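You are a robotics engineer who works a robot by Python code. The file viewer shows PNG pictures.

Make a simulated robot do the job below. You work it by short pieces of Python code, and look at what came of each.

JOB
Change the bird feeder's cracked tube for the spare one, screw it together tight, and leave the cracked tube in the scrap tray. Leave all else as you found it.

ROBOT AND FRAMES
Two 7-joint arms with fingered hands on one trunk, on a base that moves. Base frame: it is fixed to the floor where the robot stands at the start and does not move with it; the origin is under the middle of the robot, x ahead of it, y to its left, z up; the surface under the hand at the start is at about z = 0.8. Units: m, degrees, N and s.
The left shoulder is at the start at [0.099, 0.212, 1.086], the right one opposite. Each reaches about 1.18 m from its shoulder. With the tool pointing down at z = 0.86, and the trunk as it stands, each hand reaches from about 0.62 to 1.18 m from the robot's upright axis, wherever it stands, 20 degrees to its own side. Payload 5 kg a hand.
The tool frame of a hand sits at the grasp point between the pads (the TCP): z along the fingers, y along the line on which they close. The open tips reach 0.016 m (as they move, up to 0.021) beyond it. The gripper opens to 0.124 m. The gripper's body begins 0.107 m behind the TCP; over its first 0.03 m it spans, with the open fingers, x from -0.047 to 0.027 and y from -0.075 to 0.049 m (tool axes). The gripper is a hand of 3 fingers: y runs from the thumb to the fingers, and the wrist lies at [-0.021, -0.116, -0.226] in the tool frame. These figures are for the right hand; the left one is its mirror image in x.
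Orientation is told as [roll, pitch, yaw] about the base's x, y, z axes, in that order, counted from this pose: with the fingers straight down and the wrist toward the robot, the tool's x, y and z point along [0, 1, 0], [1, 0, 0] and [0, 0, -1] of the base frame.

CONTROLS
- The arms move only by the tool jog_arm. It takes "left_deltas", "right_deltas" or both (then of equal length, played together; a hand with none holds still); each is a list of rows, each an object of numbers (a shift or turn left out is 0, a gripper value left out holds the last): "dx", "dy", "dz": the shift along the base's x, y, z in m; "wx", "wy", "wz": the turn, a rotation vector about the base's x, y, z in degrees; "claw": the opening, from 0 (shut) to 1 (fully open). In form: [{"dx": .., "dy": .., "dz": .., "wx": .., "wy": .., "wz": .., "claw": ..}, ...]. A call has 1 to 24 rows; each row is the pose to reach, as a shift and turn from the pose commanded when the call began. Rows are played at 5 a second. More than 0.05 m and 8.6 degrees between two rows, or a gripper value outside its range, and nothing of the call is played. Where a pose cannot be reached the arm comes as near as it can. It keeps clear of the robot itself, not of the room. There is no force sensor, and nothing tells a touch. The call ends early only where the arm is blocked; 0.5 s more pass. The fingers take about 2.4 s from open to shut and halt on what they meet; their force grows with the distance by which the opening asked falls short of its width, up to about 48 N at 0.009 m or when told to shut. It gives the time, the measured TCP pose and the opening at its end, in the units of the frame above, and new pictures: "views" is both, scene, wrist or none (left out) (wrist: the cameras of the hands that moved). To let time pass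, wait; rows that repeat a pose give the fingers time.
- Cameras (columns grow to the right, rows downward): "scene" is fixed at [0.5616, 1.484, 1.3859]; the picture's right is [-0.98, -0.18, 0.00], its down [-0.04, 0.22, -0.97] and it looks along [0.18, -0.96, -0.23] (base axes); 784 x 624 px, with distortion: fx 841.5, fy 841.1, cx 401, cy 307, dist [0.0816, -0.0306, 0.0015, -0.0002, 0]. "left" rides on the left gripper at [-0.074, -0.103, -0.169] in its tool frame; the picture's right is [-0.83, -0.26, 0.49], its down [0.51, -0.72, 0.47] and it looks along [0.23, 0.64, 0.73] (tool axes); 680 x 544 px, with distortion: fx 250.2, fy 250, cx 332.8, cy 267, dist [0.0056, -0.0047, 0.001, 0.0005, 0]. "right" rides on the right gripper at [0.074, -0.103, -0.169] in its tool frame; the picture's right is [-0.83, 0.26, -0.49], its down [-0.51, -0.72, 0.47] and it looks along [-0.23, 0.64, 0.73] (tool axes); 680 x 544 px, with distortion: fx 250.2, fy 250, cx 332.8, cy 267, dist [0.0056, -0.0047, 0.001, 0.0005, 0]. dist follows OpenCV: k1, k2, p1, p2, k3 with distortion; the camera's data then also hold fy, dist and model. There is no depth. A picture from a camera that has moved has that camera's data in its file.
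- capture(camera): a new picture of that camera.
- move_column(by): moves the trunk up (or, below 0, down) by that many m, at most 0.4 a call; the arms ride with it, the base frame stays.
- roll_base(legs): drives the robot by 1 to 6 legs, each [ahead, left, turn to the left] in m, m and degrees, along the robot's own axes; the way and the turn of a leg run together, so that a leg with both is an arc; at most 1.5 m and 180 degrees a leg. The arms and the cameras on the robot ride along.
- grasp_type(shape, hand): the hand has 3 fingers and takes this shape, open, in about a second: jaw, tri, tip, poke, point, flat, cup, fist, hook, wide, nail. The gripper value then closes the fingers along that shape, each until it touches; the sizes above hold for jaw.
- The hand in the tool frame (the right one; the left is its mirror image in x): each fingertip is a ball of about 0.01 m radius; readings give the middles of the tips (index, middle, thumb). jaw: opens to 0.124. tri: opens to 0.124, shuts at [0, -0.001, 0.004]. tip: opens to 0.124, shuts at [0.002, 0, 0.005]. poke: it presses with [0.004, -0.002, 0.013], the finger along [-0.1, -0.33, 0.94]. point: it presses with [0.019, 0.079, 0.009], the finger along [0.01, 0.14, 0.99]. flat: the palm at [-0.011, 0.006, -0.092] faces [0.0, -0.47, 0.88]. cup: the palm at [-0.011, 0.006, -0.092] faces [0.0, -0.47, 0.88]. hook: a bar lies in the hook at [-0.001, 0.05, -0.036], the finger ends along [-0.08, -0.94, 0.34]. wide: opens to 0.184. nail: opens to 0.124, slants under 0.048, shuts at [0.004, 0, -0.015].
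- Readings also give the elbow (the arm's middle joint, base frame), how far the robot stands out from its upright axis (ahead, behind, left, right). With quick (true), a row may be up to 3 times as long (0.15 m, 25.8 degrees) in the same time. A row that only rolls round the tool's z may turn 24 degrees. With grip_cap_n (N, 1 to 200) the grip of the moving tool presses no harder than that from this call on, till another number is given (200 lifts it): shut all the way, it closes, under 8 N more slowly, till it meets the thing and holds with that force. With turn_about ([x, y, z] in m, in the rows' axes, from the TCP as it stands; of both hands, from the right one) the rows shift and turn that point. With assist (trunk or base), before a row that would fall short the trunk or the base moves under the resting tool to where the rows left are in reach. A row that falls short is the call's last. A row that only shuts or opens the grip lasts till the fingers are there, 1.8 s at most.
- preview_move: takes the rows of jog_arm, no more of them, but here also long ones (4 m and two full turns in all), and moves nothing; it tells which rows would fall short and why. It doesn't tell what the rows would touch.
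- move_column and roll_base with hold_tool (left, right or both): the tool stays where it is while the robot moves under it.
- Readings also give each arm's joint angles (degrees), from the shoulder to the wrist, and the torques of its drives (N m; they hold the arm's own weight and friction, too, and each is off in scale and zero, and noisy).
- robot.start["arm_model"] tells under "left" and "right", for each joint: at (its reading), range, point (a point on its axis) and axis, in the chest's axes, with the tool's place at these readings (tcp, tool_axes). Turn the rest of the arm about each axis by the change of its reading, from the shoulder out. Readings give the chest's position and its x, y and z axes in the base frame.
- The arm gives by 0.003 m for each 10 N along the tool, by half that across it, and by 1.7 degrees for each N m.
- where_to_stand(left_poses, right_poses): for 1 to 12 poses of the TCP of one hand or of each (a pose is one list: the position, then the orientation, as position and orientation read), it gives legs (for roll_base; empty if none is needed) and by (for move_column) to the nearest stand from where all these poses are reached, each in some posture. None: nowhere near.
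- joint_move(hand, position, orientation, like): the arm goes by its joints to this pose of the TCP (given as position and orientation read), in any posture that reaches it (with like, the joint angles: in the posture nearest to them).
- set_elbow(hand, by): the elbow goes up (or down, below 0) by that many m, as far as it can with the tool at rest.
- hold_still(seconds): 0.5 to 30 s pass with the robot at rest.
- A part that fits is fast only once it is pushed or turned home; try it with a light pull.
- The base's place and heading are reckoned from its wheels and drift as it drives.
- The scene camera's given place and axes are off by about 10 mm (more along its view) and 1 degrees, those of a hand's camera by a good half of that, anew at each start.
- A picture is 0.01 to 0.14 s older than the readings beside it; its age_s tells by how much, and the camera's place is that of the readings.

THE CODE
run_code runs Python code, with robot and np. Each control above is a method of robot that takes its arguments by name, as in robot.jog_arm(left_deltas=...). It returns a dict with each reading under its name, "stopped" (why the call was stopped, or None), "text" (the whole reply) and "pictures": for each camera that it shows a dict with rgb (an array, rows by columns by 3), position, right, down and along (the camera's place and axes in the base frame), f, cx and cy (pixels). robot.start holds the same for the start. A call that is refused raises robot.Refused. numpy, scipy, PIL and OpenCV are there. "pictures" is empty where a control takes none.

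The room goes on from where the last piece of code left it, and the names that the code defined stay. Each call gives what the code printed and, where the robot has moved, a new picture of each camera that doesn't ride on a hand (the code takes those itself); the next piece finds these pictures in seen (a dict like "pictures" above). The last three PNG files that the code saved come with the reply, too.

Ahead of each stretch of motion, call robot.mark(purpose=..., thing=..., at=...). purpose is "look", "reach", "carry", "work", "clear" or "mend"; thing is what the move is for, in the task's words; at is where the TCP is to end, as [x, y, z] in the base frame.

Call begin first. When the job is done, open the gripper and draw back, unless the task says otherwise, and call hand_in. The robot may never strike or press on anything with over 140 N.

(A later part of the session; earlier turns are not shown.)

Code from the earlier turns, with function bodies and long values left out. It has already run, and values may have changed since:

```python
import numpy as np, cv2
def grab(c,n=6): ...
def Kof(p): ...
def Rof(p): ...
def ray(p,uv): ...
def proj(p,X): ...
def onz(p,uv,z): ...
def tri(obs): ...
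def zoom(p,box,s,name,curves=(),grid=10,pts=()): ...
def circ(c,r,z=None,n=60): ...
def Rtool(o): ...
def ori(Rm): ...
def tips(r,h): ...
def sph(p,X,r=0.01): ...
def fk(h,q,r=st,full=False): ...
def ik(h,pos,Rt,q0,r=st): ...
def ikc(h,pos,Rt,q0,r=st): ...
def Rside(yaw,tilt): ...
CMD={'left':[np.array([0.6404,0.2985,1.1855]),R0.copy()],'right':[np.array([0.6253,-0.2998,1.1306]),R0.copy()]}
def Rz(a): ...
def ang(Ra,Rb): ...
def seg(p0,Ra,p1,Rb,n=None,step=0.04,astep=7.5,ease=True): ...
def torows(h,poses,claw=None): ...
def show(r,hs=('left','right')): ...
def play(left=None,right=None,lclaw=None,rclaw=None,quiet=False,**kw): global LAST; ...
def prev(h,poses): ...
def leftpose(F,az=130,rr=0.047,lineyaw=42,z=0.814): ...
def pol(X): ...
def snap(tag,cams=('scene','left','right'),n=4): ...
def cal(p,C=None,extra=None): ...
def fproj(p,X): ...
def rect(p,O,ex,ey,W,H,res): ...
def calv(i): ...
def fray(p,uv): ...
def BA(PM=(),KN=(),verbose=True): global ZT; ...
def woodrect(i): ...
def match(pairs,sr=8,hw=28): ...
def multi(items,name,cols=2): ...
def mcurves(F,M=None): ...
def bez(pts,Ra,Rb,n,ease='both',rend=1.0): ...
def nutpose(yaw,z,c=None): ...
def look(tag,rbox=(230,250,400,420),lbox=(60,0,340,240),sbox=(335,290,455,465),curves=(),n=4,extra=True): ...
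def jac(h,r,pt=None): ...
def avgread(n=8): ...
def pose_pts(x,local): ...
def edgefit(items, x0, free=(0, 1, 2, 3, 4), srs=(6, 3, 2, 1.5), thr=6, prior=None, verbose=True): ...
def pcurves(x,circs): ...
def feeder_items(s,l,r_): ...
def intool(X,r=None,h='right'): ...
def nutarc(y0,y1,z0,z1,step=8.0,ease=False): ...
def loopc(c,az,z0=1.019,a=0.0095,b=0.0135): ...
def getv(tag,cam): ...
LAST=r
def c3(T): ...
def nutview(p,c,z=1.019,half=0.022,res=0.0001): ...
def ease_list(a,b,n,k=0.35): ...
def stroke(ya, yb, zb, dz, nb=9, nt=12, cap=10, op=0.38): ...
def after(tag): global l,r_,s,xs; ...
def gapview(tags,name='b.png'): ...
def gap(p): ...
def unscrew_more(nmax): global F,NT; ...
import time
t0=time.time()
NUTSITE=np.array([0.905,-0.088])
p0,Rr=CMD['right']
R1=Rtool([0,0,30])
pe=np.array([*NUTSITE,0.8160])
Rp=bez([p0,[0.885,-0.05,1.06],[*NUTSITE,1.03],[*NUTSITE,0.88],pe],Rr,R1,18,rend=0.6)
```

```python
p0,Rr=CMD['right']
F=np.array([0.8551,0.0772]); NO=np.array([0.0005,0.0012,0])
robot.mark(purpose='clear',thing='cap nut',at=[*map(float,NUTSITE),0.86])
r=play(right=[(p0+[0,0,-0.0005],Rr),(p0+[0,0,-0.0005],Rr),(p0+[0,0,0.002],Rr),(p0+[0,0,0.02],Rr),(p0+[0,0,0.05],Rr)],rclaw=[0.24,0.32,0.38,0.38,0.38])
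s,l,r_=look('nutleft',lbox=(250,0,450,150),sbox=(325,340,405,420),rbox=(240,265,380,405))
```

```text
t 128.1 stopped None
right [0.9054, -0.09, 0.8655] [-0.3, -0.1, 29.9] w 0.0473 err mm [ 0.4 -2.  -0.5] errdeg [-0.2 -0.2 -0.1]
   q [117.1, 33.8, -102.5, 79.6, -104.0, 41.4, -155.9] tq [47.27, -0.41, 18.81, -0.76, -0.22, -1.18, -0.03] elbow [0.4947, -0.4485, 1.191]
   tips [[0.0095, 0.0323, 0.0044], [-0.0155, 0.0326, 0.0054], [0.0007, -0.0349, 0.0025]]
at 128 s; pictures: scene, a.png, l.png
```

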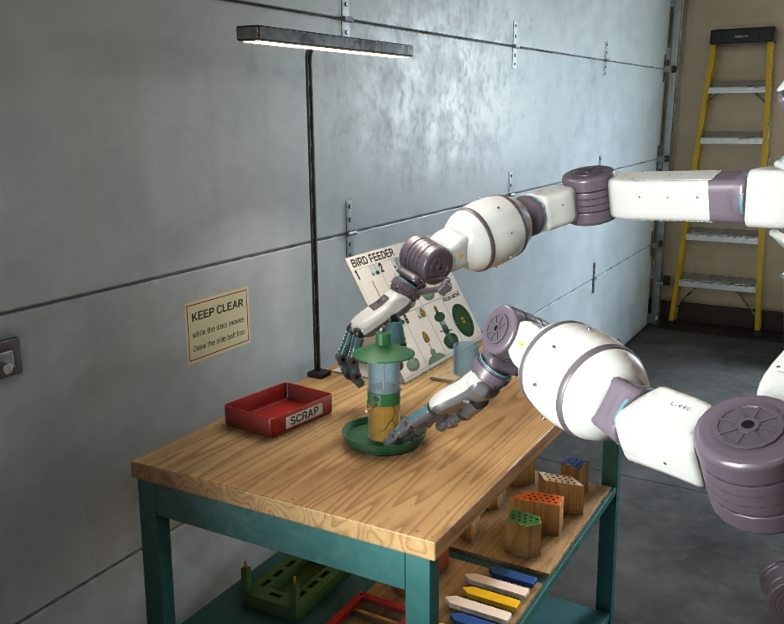

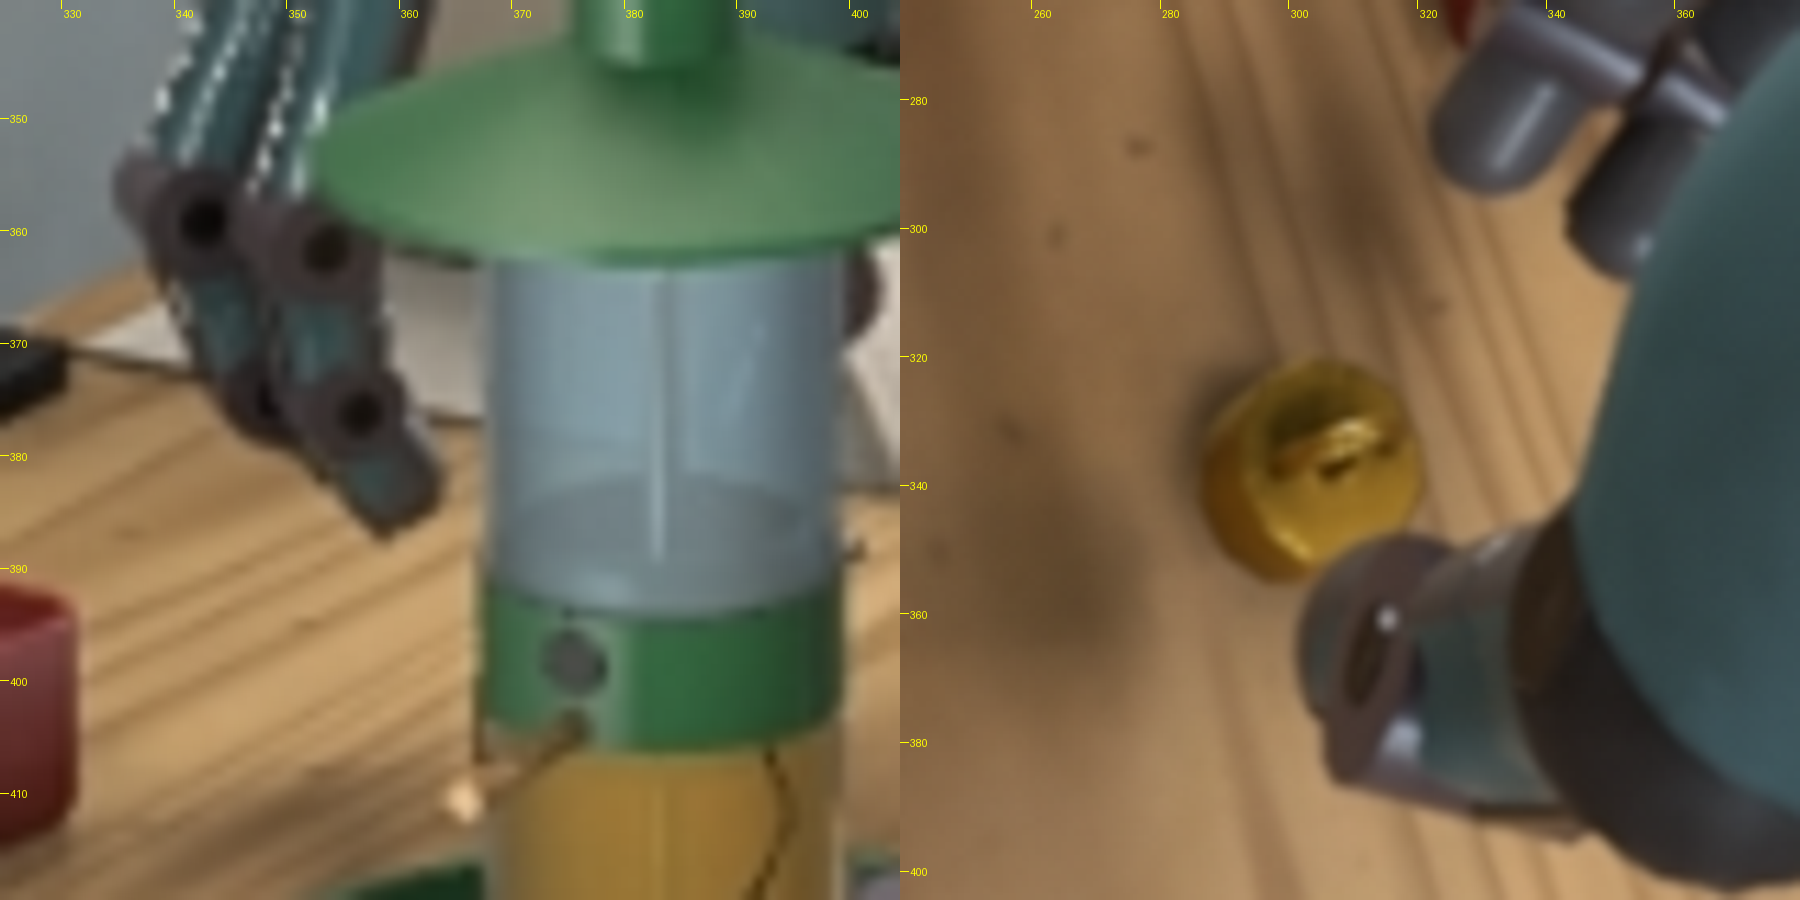

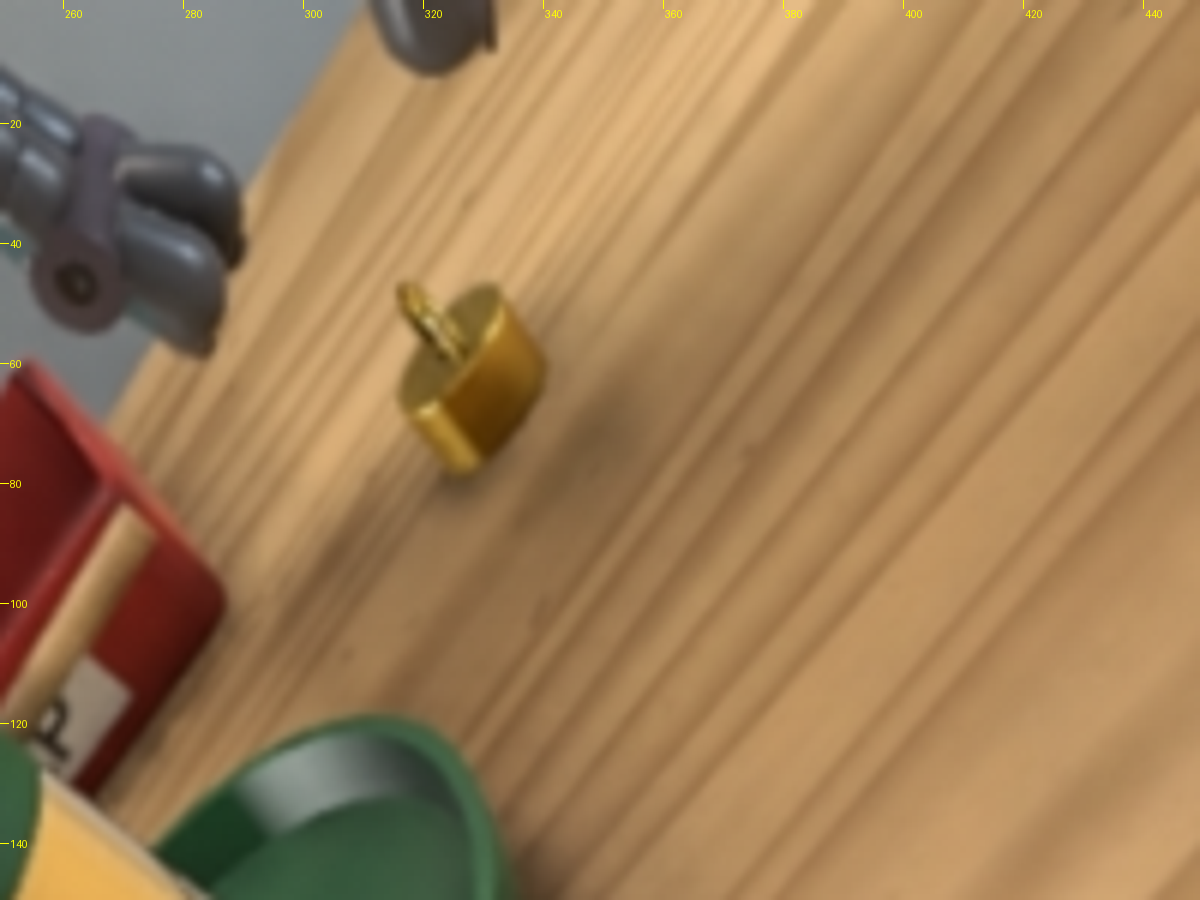

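```python
xn=edgefit([(r_,0.0146,0.016,(-60,200)),(r_,0.0146,0,(110,200)),(l,0.0146,(0.001,0.015),1),(l,0.0146,(0.001,0.015),-1),(l,0.0146,0,(90,210))],[*onz(r_,(306.5,336.5),0.8163)[:2],0.8003,0,0],free=(0,1),srs=(3,2,1.5))
print(onz(r_,(306.5,336.5),0.8163)); NUTPOS=xn[:2].copy()
p0,Rr=CMD['right']; YR=10
pg,Rg=nutpose(YR,0.9970)
robot.mark(purpose='reach',thing='roof of the bird feeder',at=[float(x) for x in pg])
pa=pg+[0,0,0.045]
Rp=bez([p0,p0+[0,0,0.16],[0.89,-0.04,1.10],pa+[0,0,0.05],pa],Rr,Rg,14,ease='no',rend=0.8)+[(pg+[0,0,d],Rg) for d in (0.027,0.013,0.004,0)]
print(np.array([p for p,_ in Rp]).round(3))
r=play(right=Rp,rclaw=0.36)
s,l,r_=look('atroof',lbox=(0,0,200,150),sbox=(345,300,425,380),rbox=(260,265,380,385))
xs=edgefit(feeder_items(s,None,r_),[*F,0.8003,0,0],free=(0,1)); print(intool([*xs[:2],0.993]))
```

```text
fit [ 0.9081 -0.0908  0.8003] tilt [0. 0.] [(60, 0.23), (21, 0.12), (14, 0.09), (11, 0.16), (30, 0.15)]
[ 0.907  -0.0908  0.8163]
[[ 0.905 -0.087  0.909]
 [ 0.903 -0.082  0.947]
 [ 0.901 -0.074  0.98 ]
 [ 0.898 -0.064  1.007]
 [ 0.893 -0.051  1.03 ]
 [ 0.889 -0.036  1.048]
 [ 0.883 -0.019  1.061]
 [ 0.878 -0.001  1.07 ]
 [ 0.872  0.018  1.075]
 [ 0.867  0.035  1.075]
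 [ 0.862  0.051  1.072]
 [ 0.858  0.064  1.065]
 [ 0.855  0.073  1.055]
 [ 0.854  0.076  1.042]
 [ 0.854  0.076  1.024]
 [ 0.854  0.076  1.01 ]
 [ 0.854  0.076  1.001]
 [ 0.854  0.076  0.997]]
t 131.9 stopped None
right [0.8549, 0.0763, 0.9955] [0.0, -0.2, 9.8] w 0.0448 err mm [ 0.9 -0.2 -1.5] errdeg [ 0.  -0.2 -0.2]
   q [129.4, 20.4, -103.7, 87.8, -114.2, 62.0, -112.9] tq [47.68, 0.02, 18.53, -3.52, -1.09, -0.72, 0.0] elbow [0.5296, -0.3465, 1.2874]
   tips [[0.0073, 0.0323, 0.0046], [-0.0166, 0.0328, 0.0055], [0.0004, -0.0325, 0.0029]]
fit [0.8546 0.0777 0.8003] tilt [0. 0.] [(24, 0.2), (25, 0.22), (26, 0.22), (31, 0.56), (33, 0.13), (13, 0.14), (14, 0.1), (14, 0.19), (14, 0.14), (53, 0.41)]
[ 0.0014 -0.      0.0025]
at 132 s; pictures: scene, a.png, l.png
```

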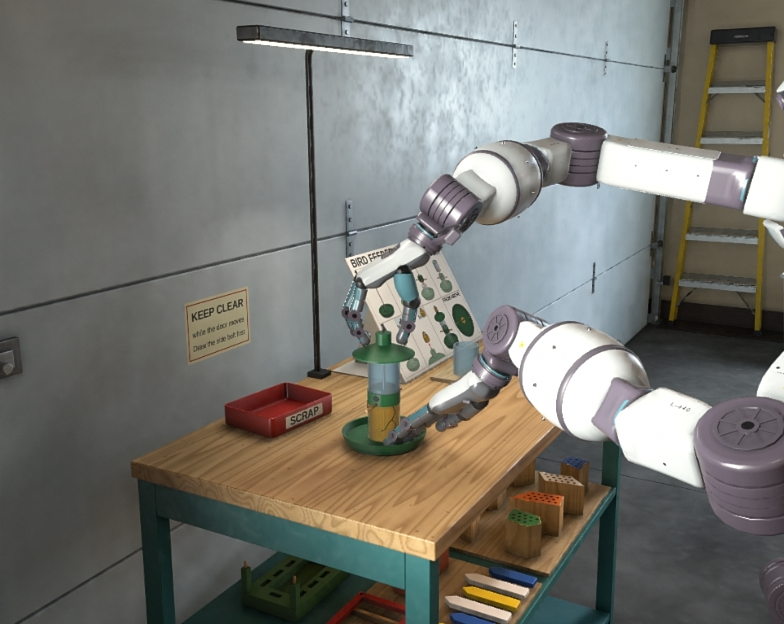

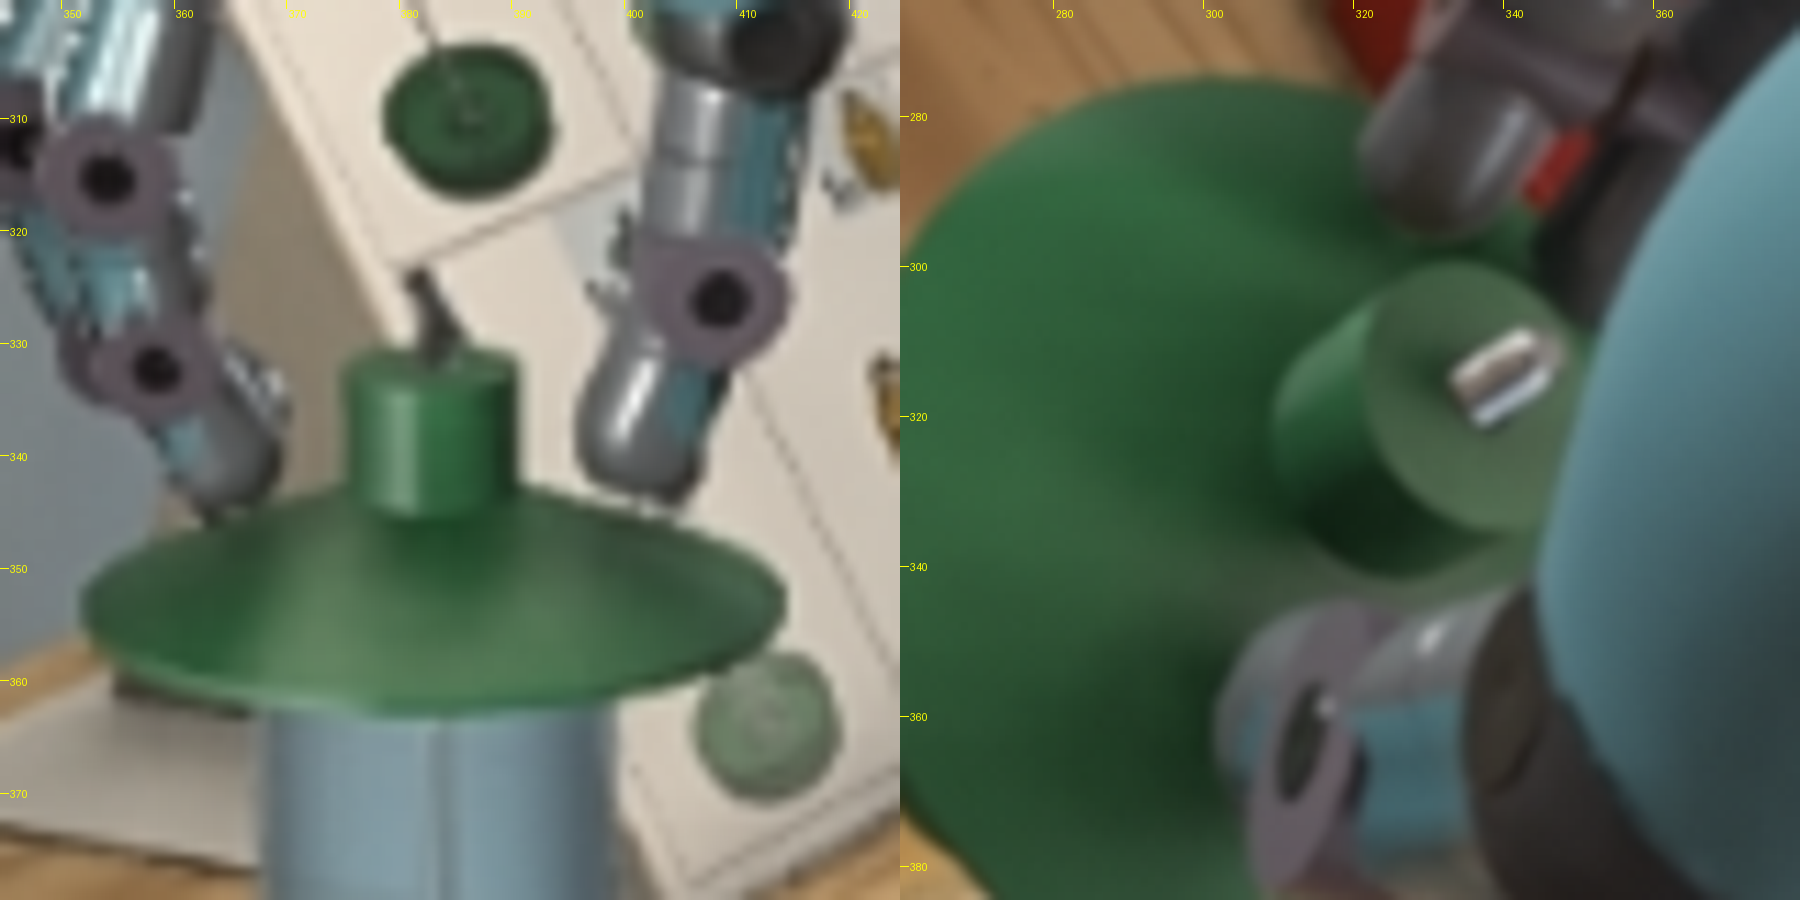

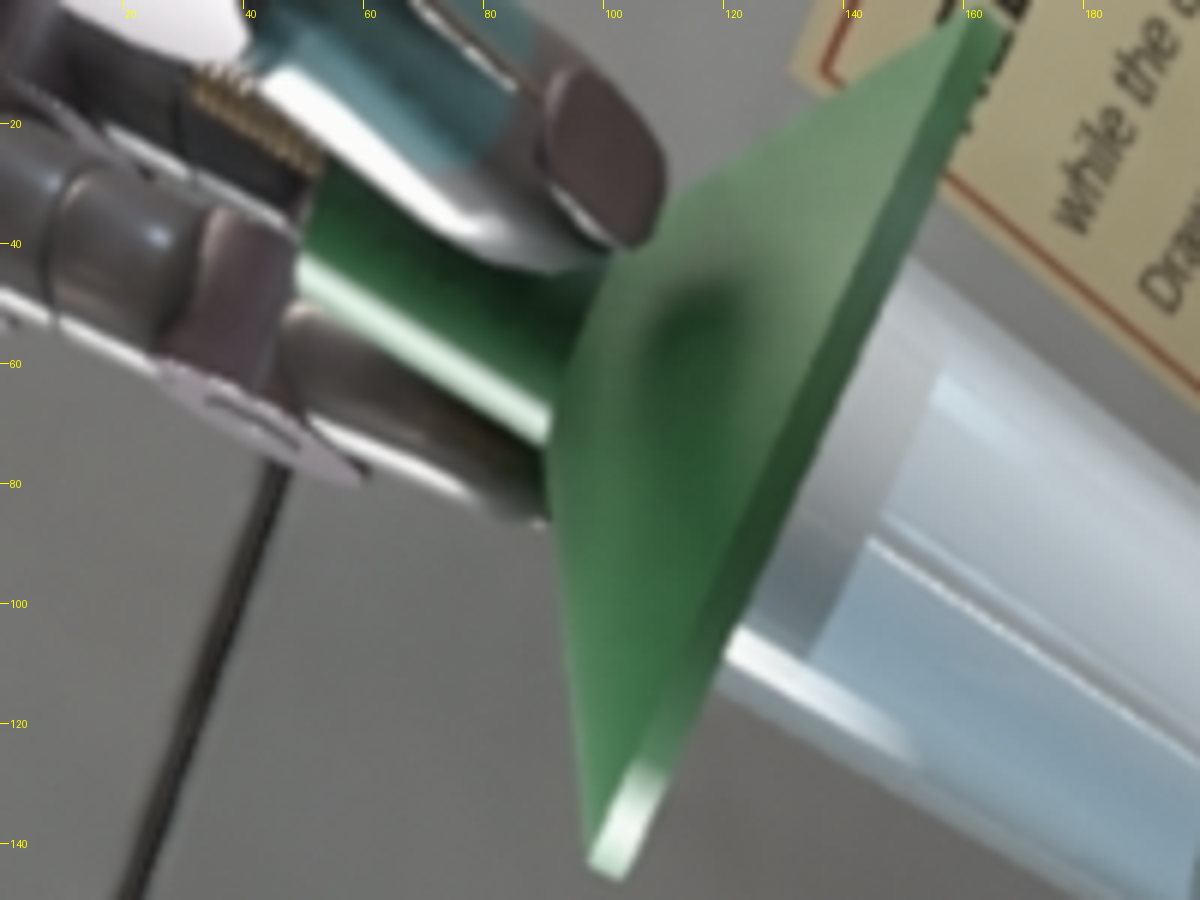

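```python
p0,Rr=CMD['right']
robot.mark(purpose='carry',thing='roof, lift it off the rod and lay it aside',at=[0.66,-0.175,0.84])
r=play(right=[(p0,Rr),(p0,Rr)]+[(p0+[0,0,d],Rr) for d in (0.002,0.005,0.010,0.015)],rclaw=[0.27,0,0,0,0,0],grip_cap_n=10)
print(c3(np.array(LAST['right_fingertips'])),tips(LAST,'right'))
s,l,r_=look('rooflift',lbox=(0,0,280,210),sbox=(335,290,435,420),rbox=(230,255,380,405))
```

```text
t 134.7 stopped None
right [0.8547, 0.0771, 1.0116] [0.1, -0.3, 9.8] w 0.0153 err mm [ 0.7  0.6 -0.4] errdeg [ 0.2 -0.3 -0.2]
   q [130.3, 20.5, -103.0, 87.7, -113.1, 62.7, -113.8] tq [48.53, 1.22, 19.12, -3.86, -1.14, -0.67, 0.03] elbow [0.5307, -0.3452, 1.297]
   tips [[0.008, 0.0189, 0.005], [-0.0162, 0.0124, 0.0053], [0.0004, -0.0222, 0.0052]]
(array([ 0.0004, -0.0009]), np.float64(0.021260902756063925)) [[0.872  0.0882 1.0067]
 [0.8697 0.0633 1.0063]
 [0.8328 0.0737 1.0063]]
at 135 s; pictures: scene, a.png, l.png
```

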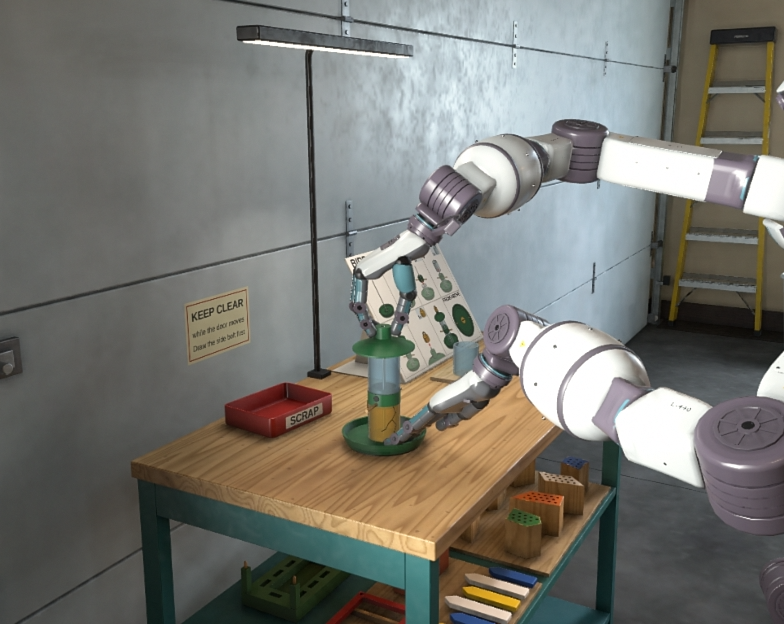

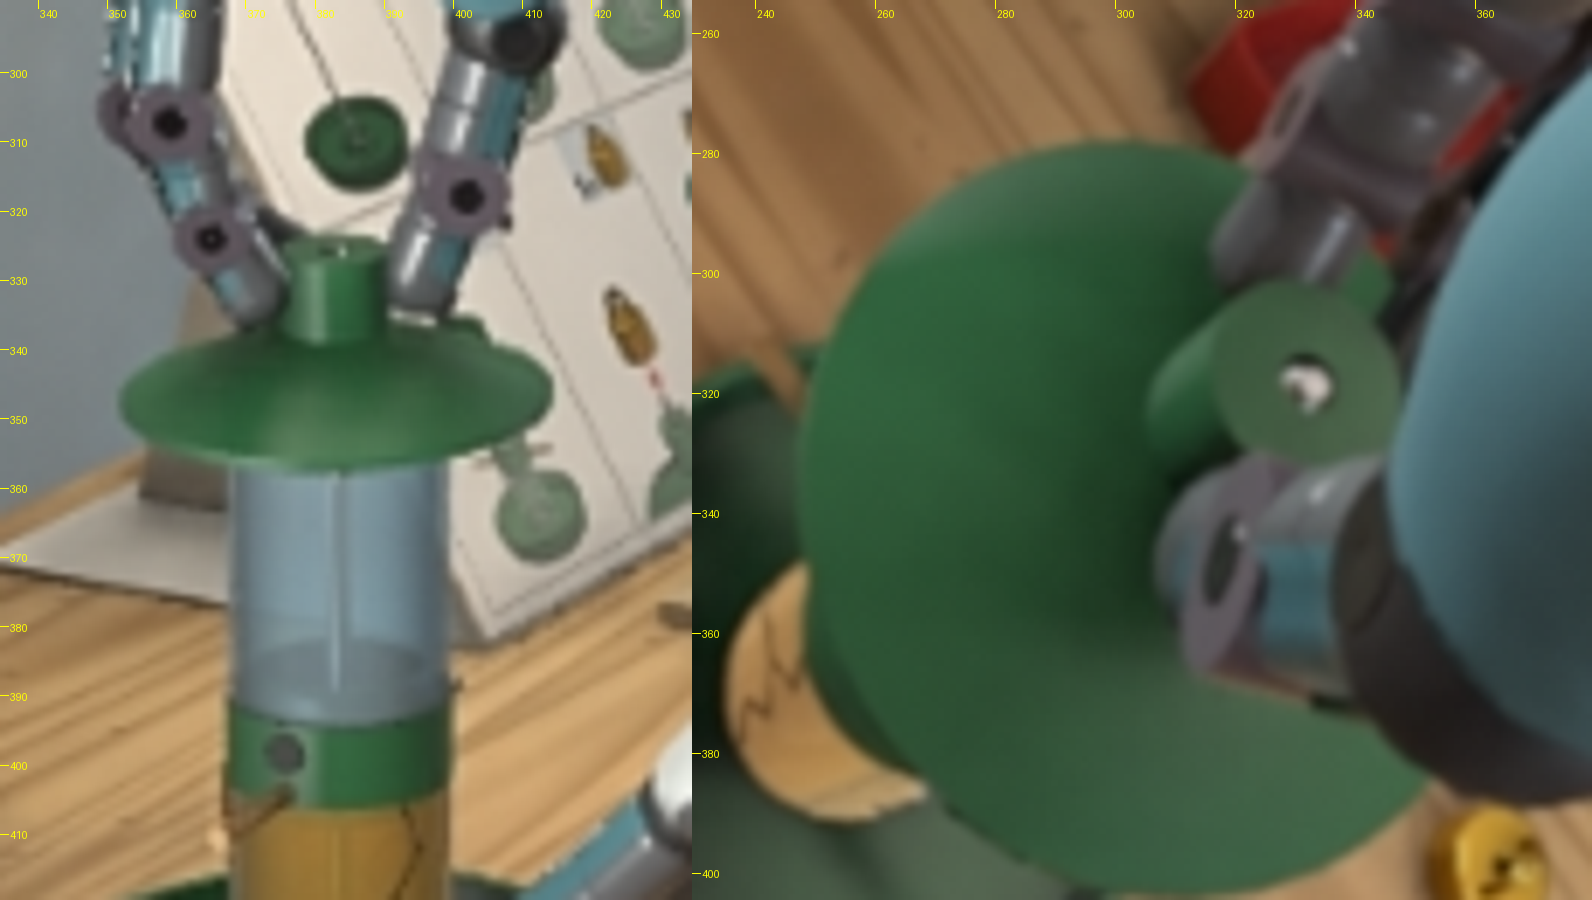

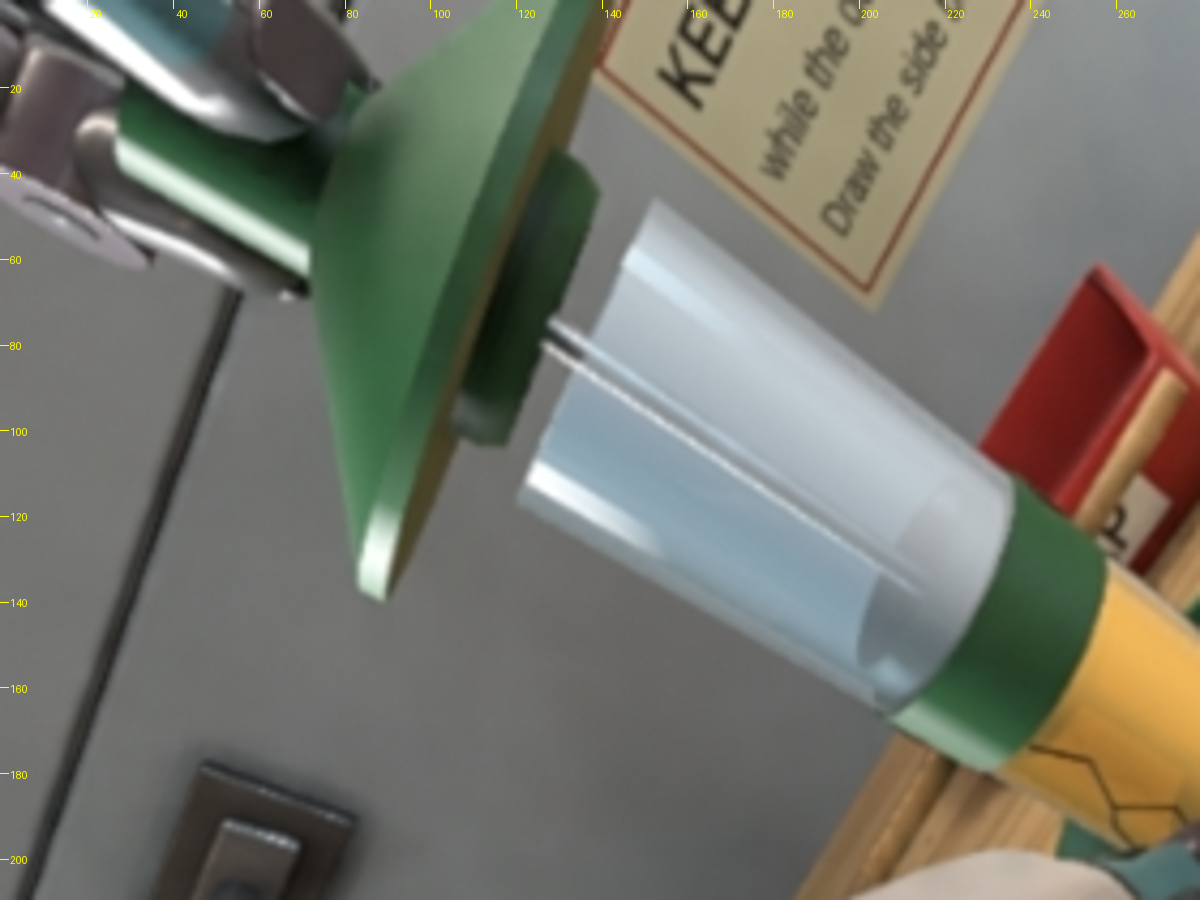

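```python
p0,Rr=CMD['right']
r=play(right=[(p0+[0,0,d],Rr) for d in (0.005,0.013,0.023,0.034,0.045,0.055,0.062)])
s,l,r_=look('roofoff',lbox=(0,0,280,210),sbox=(335,260,435,420),rbox=(230,255,380,405))
# roof frame: origin at the rim's underside centre
ROOFC=[(0.055,0),(0.055,0.003),(0.0138,0.0195),(0.0138,0.0395),(0.0235,-0.008)]
def roof_items(s,l,r_):
    it=[]
    if s is not None: it+=[(s,0.055,0,(30,170)),(s,0.055,0.003,(-20,20)),(s,0.055,0.003,(180,220)),(s,0.0138,(0.024,0.037),1),(s,0.0138,(0.024,0.037),-1)]
    if r_ is not None:
        c=Rtool(r_['read']['right_orientation']); y=r_['read']['right_orientation'][2]
        it+=[(r_,0.055,0.003,(y+20,y+200)),(r_,0.0138,0.0395,(y-30,y+170))]
    return it
xr=edgefit(roof_items(s,l,r_),[0.8547,0.0777,LAST['right_position'][2]-0.0352,0,0],srs=(4,3,2,1.5))
print('roof in tool',intool(xr[:3]))
multi([(s,(335,270,435,370),8,dict(curves=pcurves(xr,ROOFC))),(r_,(230,260,380,410),5.3,dict(curves=pcurves(xr,ROOFC)))],'a.png')
```

```text
t 136.6 stopped None
right [0.8557, 0.0756, 1.0737] [0.0, -0.3, 9.8] w 0.0158 err mm [ 1.7 -0.9 -0.3] errdeg [ 0.1 -0.3 -0.2]
   q [133.5, 20.6, -100.9, 86.8, -108.8, 65.5, -116.8] tq [48.11, -0.11, 19.32, -4.63, -1.1, -0.79, -0.01] elbow [0.5278, -0.3467, 1.3273]
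   tips [[0.0093, 0.0188, 0.0054], [-0.0146, 0.0121, 0.0048], [0.0004, -0.0222, 0.0052]]
fit [0.8531 0.0759 1.038 ] tilt [-2.42  0.7 ] [(27, 0.16), (10, 0.71), (10, 0.74), (11, 0.21), (8, 1.12), (44, 0.26), (42, 0.22)]
roof in tool [ 0.0007 -0.0027  0.0357]
at 137 s; pictures: scene, l.png, a.png
```

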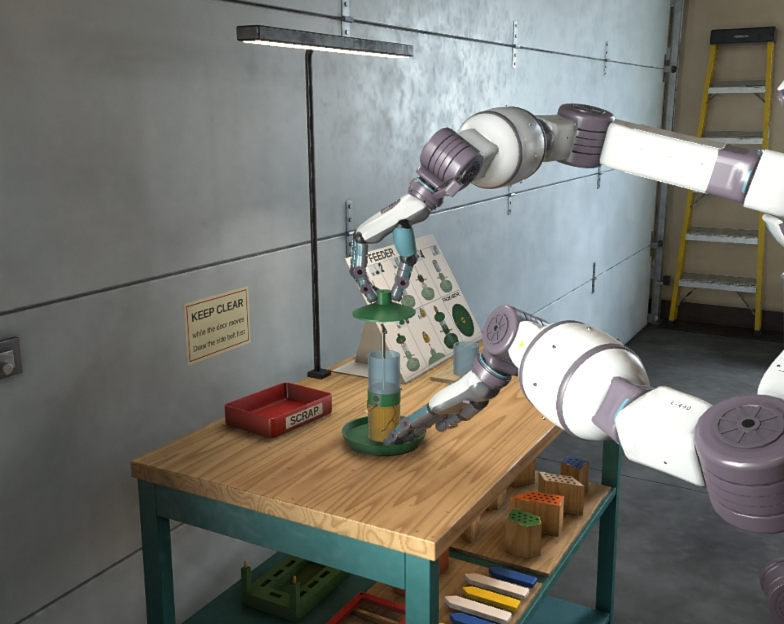

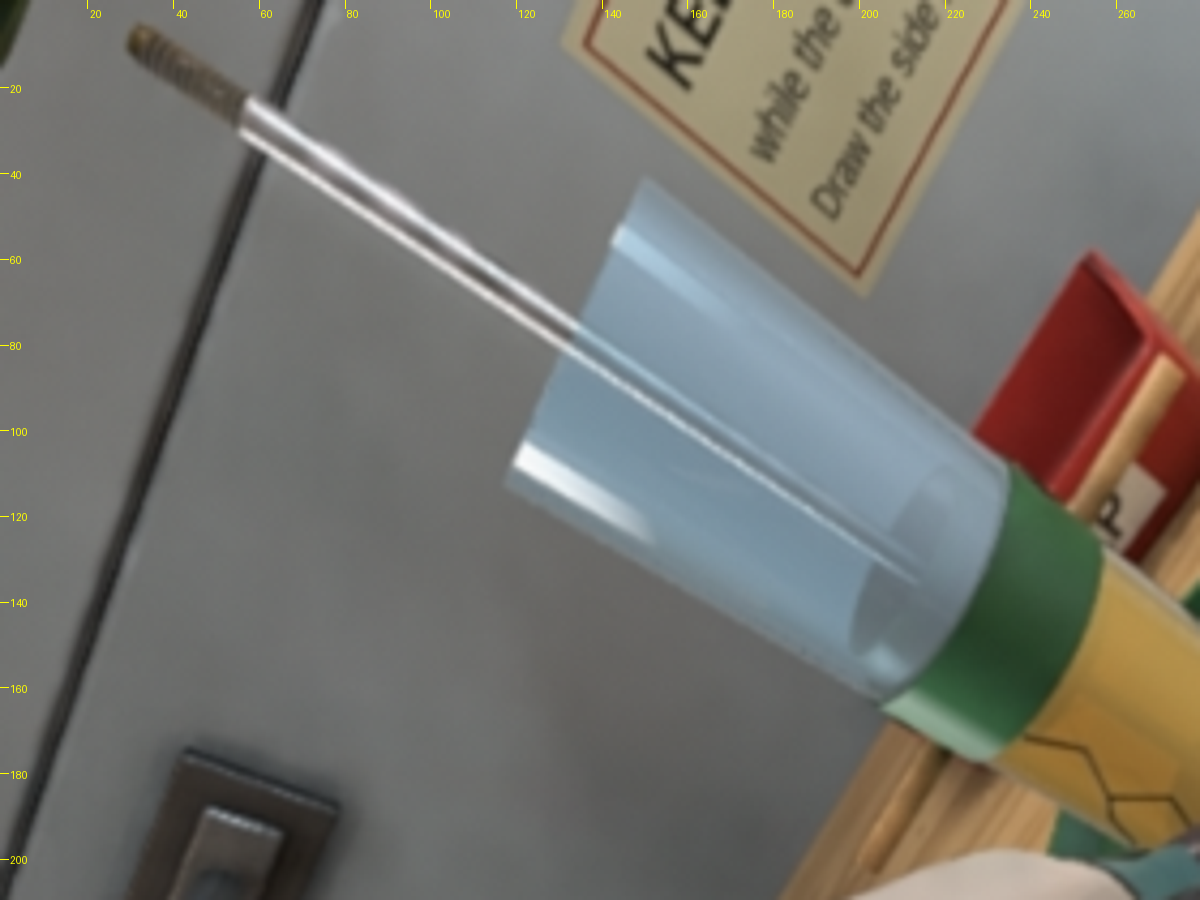

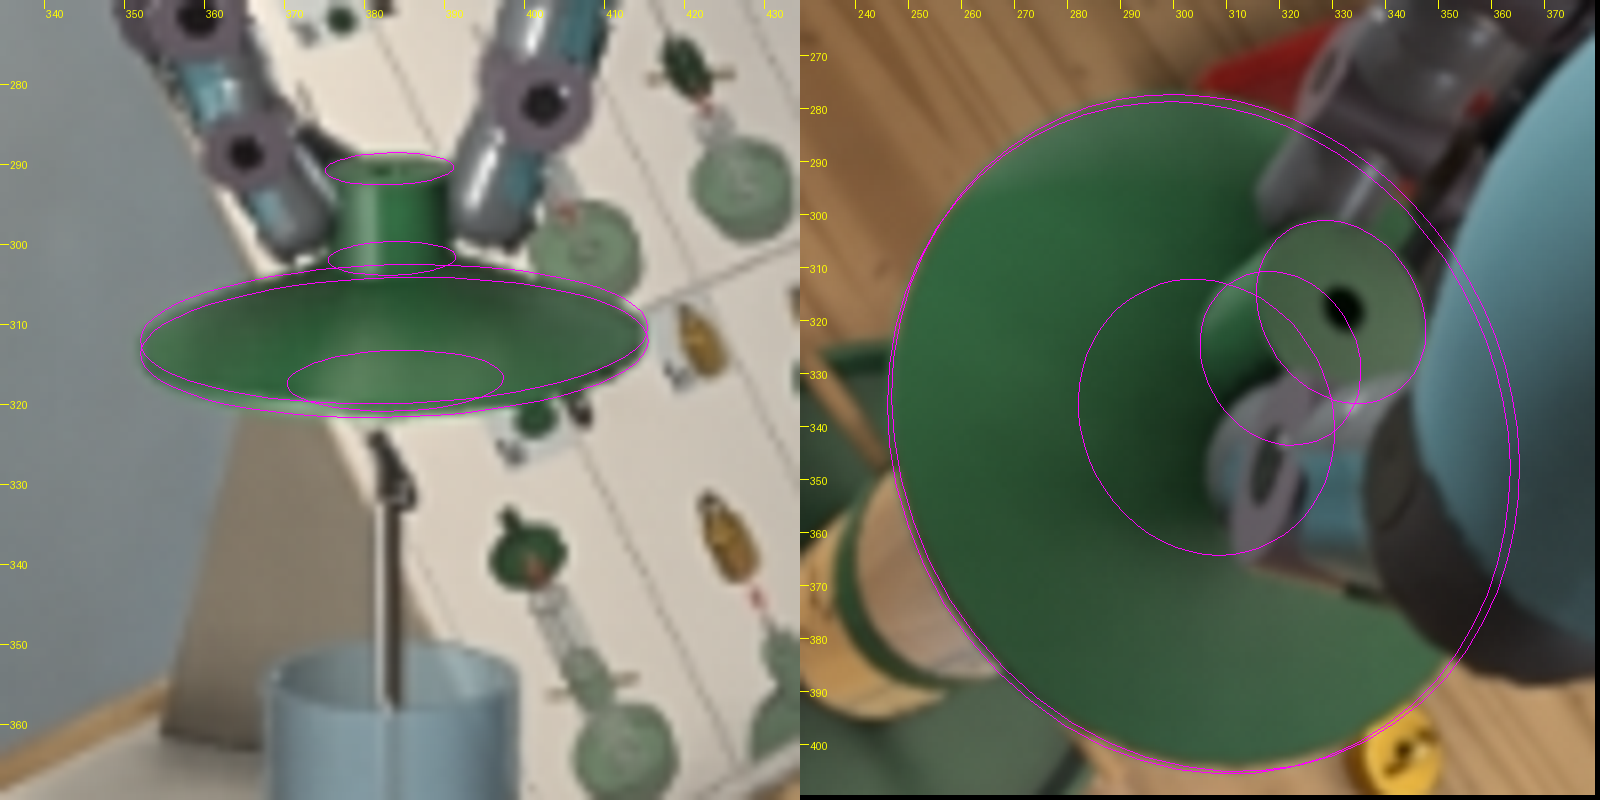

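```python
ROOFSITE=np.array([0.665,-0.18])
p0,Rr=CMD['right']; R1=Rtool([0,0,15])
pe=np.array([*ROOFSITE,0.8440])
Rp=bez([p0,[0.77,-0.07,1.09],[*ROOFSITE,1.02],[*ROOFSITE,0.89],pe],Rr,R1,19,rend=0.6)
prev('right',Rp)
r=play(right=Rp)
s,l,r_=look('roofdown',lbox=(380,0,680,200),sbox=(420,300,560,440),rbox=(230,255,380,405))
xr=edgefit(roof_items(None,l,r_),[*ROOFSITE,0.8083,0,0],srs=(4,3,2,1.5))
```

```text
every row is in reach
right fingertips at the last pose, as now bent (base frame): [[0.682, -0.167, 0.839], [0.682, -0.192, 0.839], [0.645, -0.186, 0.84]]
t 141.0 stopped None
right [0.6664, -0.1826, 0.8447] [-0.1, -0.1, 15.0] w 0.0165 err mm [ 1.4 -2.6  0.7] errdeg [-0.1 -0.1 -0. ]
   q [120.4, 57.9, -111.8, 122.3, -136.7, 52.9, -111.8] tq [31.76, -0.18, 16.67, 2.62, -0.76, -0.71, 0.02] elbow [0.3578, -0.6005, 1.212]
   tips [[0.0093, 0.0188, 0.0054], [-0.0153, 0.0116, 0.0058], [0.0008, -0.0226, 0.0028]]
fit [ 0.6637 -0.1799  0.8092] tilt [-1.9   0.39] [(44, 0.16), (31, 0.13)]
at 141 s; pictures: scene, a.png, l.png
```

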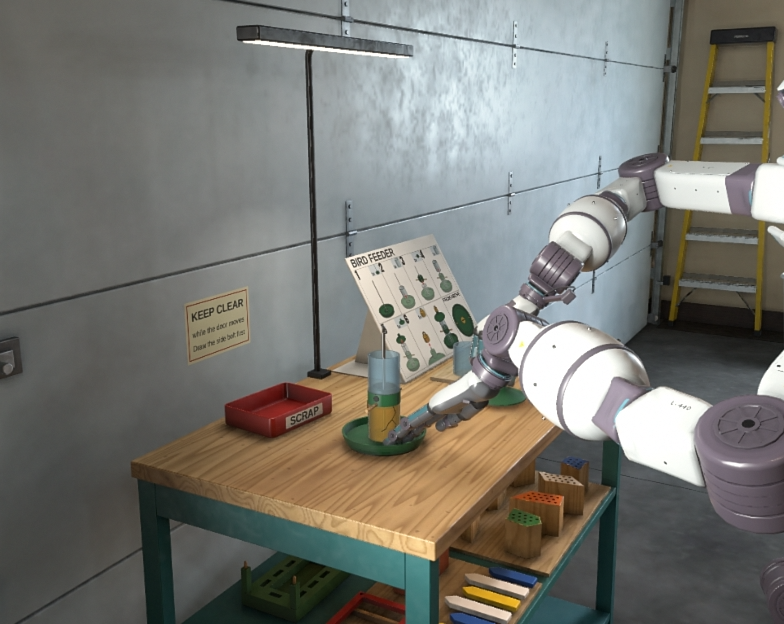

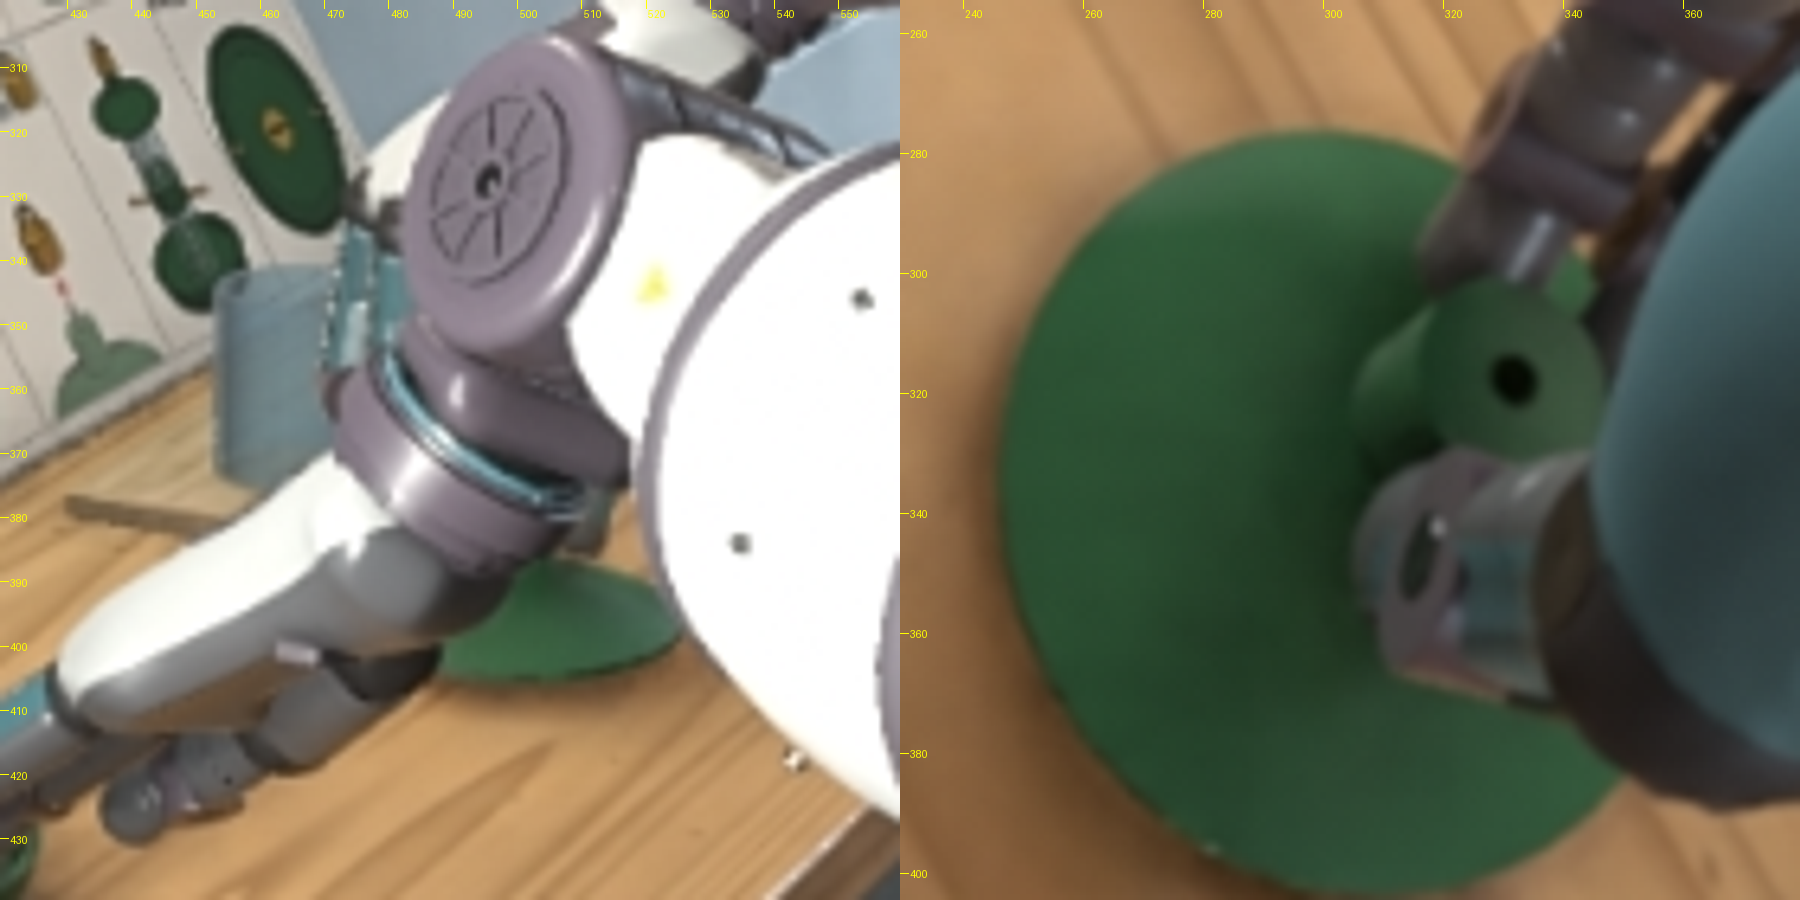

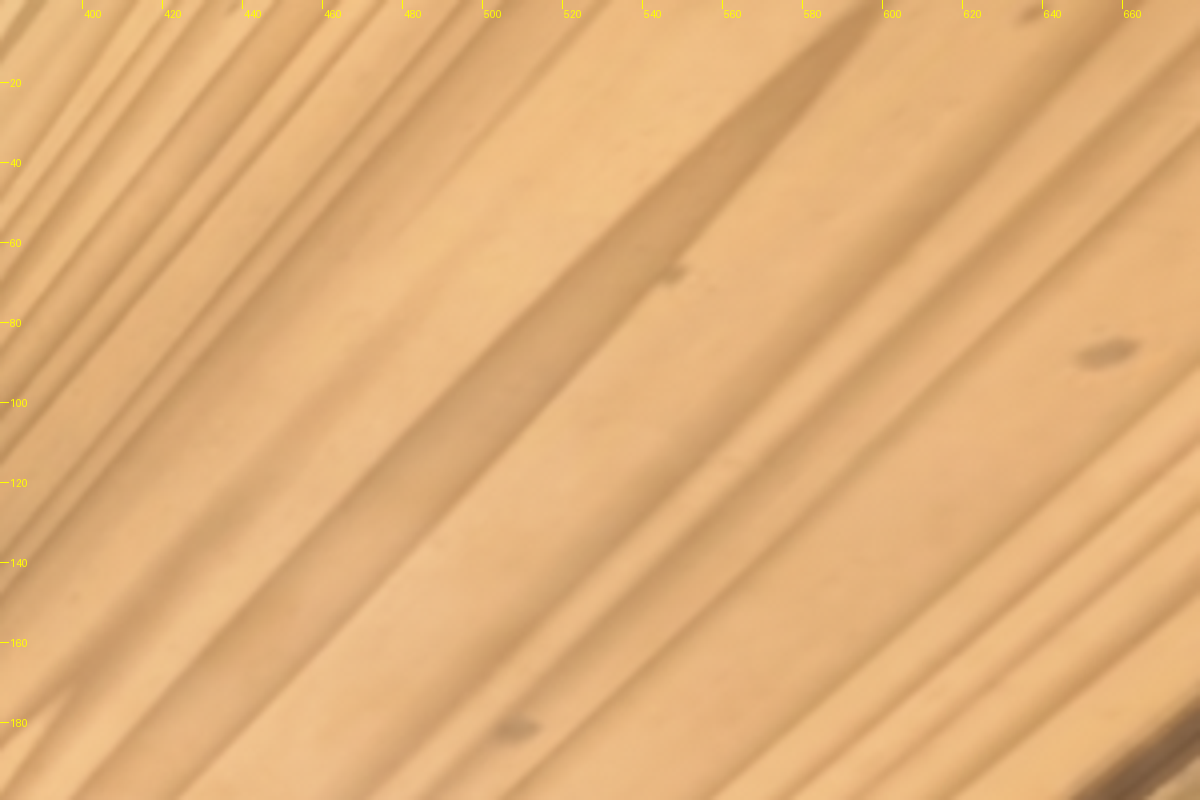

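```python
TILT=27; YS=-5
AX=np.array([0.0005,0.0005,0.0045])   # point of the part's axis in the tool frame
def sidepose(c,z,yaw=YS,tilt=TILT,ax=None):
    Rm=Rside(yaw,tilt); return np.array([c[0],c[1],z])-Rm@(AX if ax is None else ax),Rm
def hdir(yaw): return np.array([-np.sin(np.radians(yaw)),np.cos(np.radians(yaw)),0])
F=np.array([0.8548,0.0774])
p0,Rr=CMD['right']
robot.mark(purpose='clear',thing='roof',at=[*map(float,ROOFSITE),0.88])
r=play(right=[(p0,Rr),(p0+[0,0,0.001],Rr),(p0+[0,0,0.015],Rr),(p0+[0,0,0.04],Rr)],rclaw=[0.27,0.36,0.42,0.5])
Vr=snap('roofleft',cams=('right',)); r_=cal(Vr['right'])
xr=edgefit(roof_items(None,None,r_),[0.664,-0.18,0.8083,0,0],free=(0,1),srs=(4,3,2,1.5)); ROOFPOS=xr[:2].copy()
p0,Rr=CMD['right']; pg,Rg=sidepose(F,0.940)
robot.mark(purpose='reach',thing='upper clear tube',at=[float(x) for x in pg])
Rp=bez([p0,p0+[0.02,0,0.09],pg-hdir(YS)*0.19+[0,0,0.04],pg-hdir(YS)*0.09+[0,0,0.015],pg],Rr,Rg,16,ease='out',rend=0.72)
Rp=bez([p0,p0+[0.02,0,0.09],pg-hdir(YS)*0.19+[0,0,0.04],pg-hdir(YS)*0.09+[0,0,0.015],pg],Rr,Rg,17,rend=0.65)
print(np.array([p for p,_ in Rp]).round(3)); prev('right',Rp)
```

```text
t 143.3 stopped None
right [0.6673, -0.1793, 0.8834] [-0.1, -0.1, 15.0] w 0.0574 err mm [ 2.3  0.7 -0.6] errdeg [-0.1 -0.1 -0. ]
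   q [123.3, 58.7, -110.1, 123.8, -132.0, 55.1, -114.2] tq [31.61, -2.0, 16.88, 1.32, -0.82, -0.68, -0.05] elbow [0.3539, -0.6071, 1.2259]
   tips [[0.0081, 0.0406, 0.0045], [-0.015, 0.0398, 0.0047], [-0.0003, -0.0414, 0.0039]]
fit [ 0.6648 -0.1795  0.8083] tilt [0. 0.] [(45, 0.65), (40, 0.12)]
[[ 0.666 -0.18   0.888]
 [ 0.669 -0.179  0.897]
 [ 0.676 -0.177  0.911]
 [ 0.689 -0.173  0.925]
 [ 0.707 -0.164  0.94 ]
 [ 0.73  -0.151  0.952]
 [ 0.755 -0.133  0.96 ]
 [ 0.78  -0.111  0.965]
 [ 0.803 -0.085  0.967]
 [ 0.821 -0.057  0.965]
 [ 0.834 -0.028  0.962]
 [ 0.843 -0.001  0.957]
 [ 0.848  0.024  0.953]
 [ 0.851  0.045  0.949]
 [ 0.853  0.061  0.946]
 [ 0.854  0.071  0.944]
 [ 0.854  0.075  0.944]]
every row is in reach
right fingertips at the last pose, as now bent (base frame): [[0.896, 0.08, 0.943], [0.894, 0.06, 0.932], [0.815, 0.08, 0.94]]
at 143 s; pictures: scene
```

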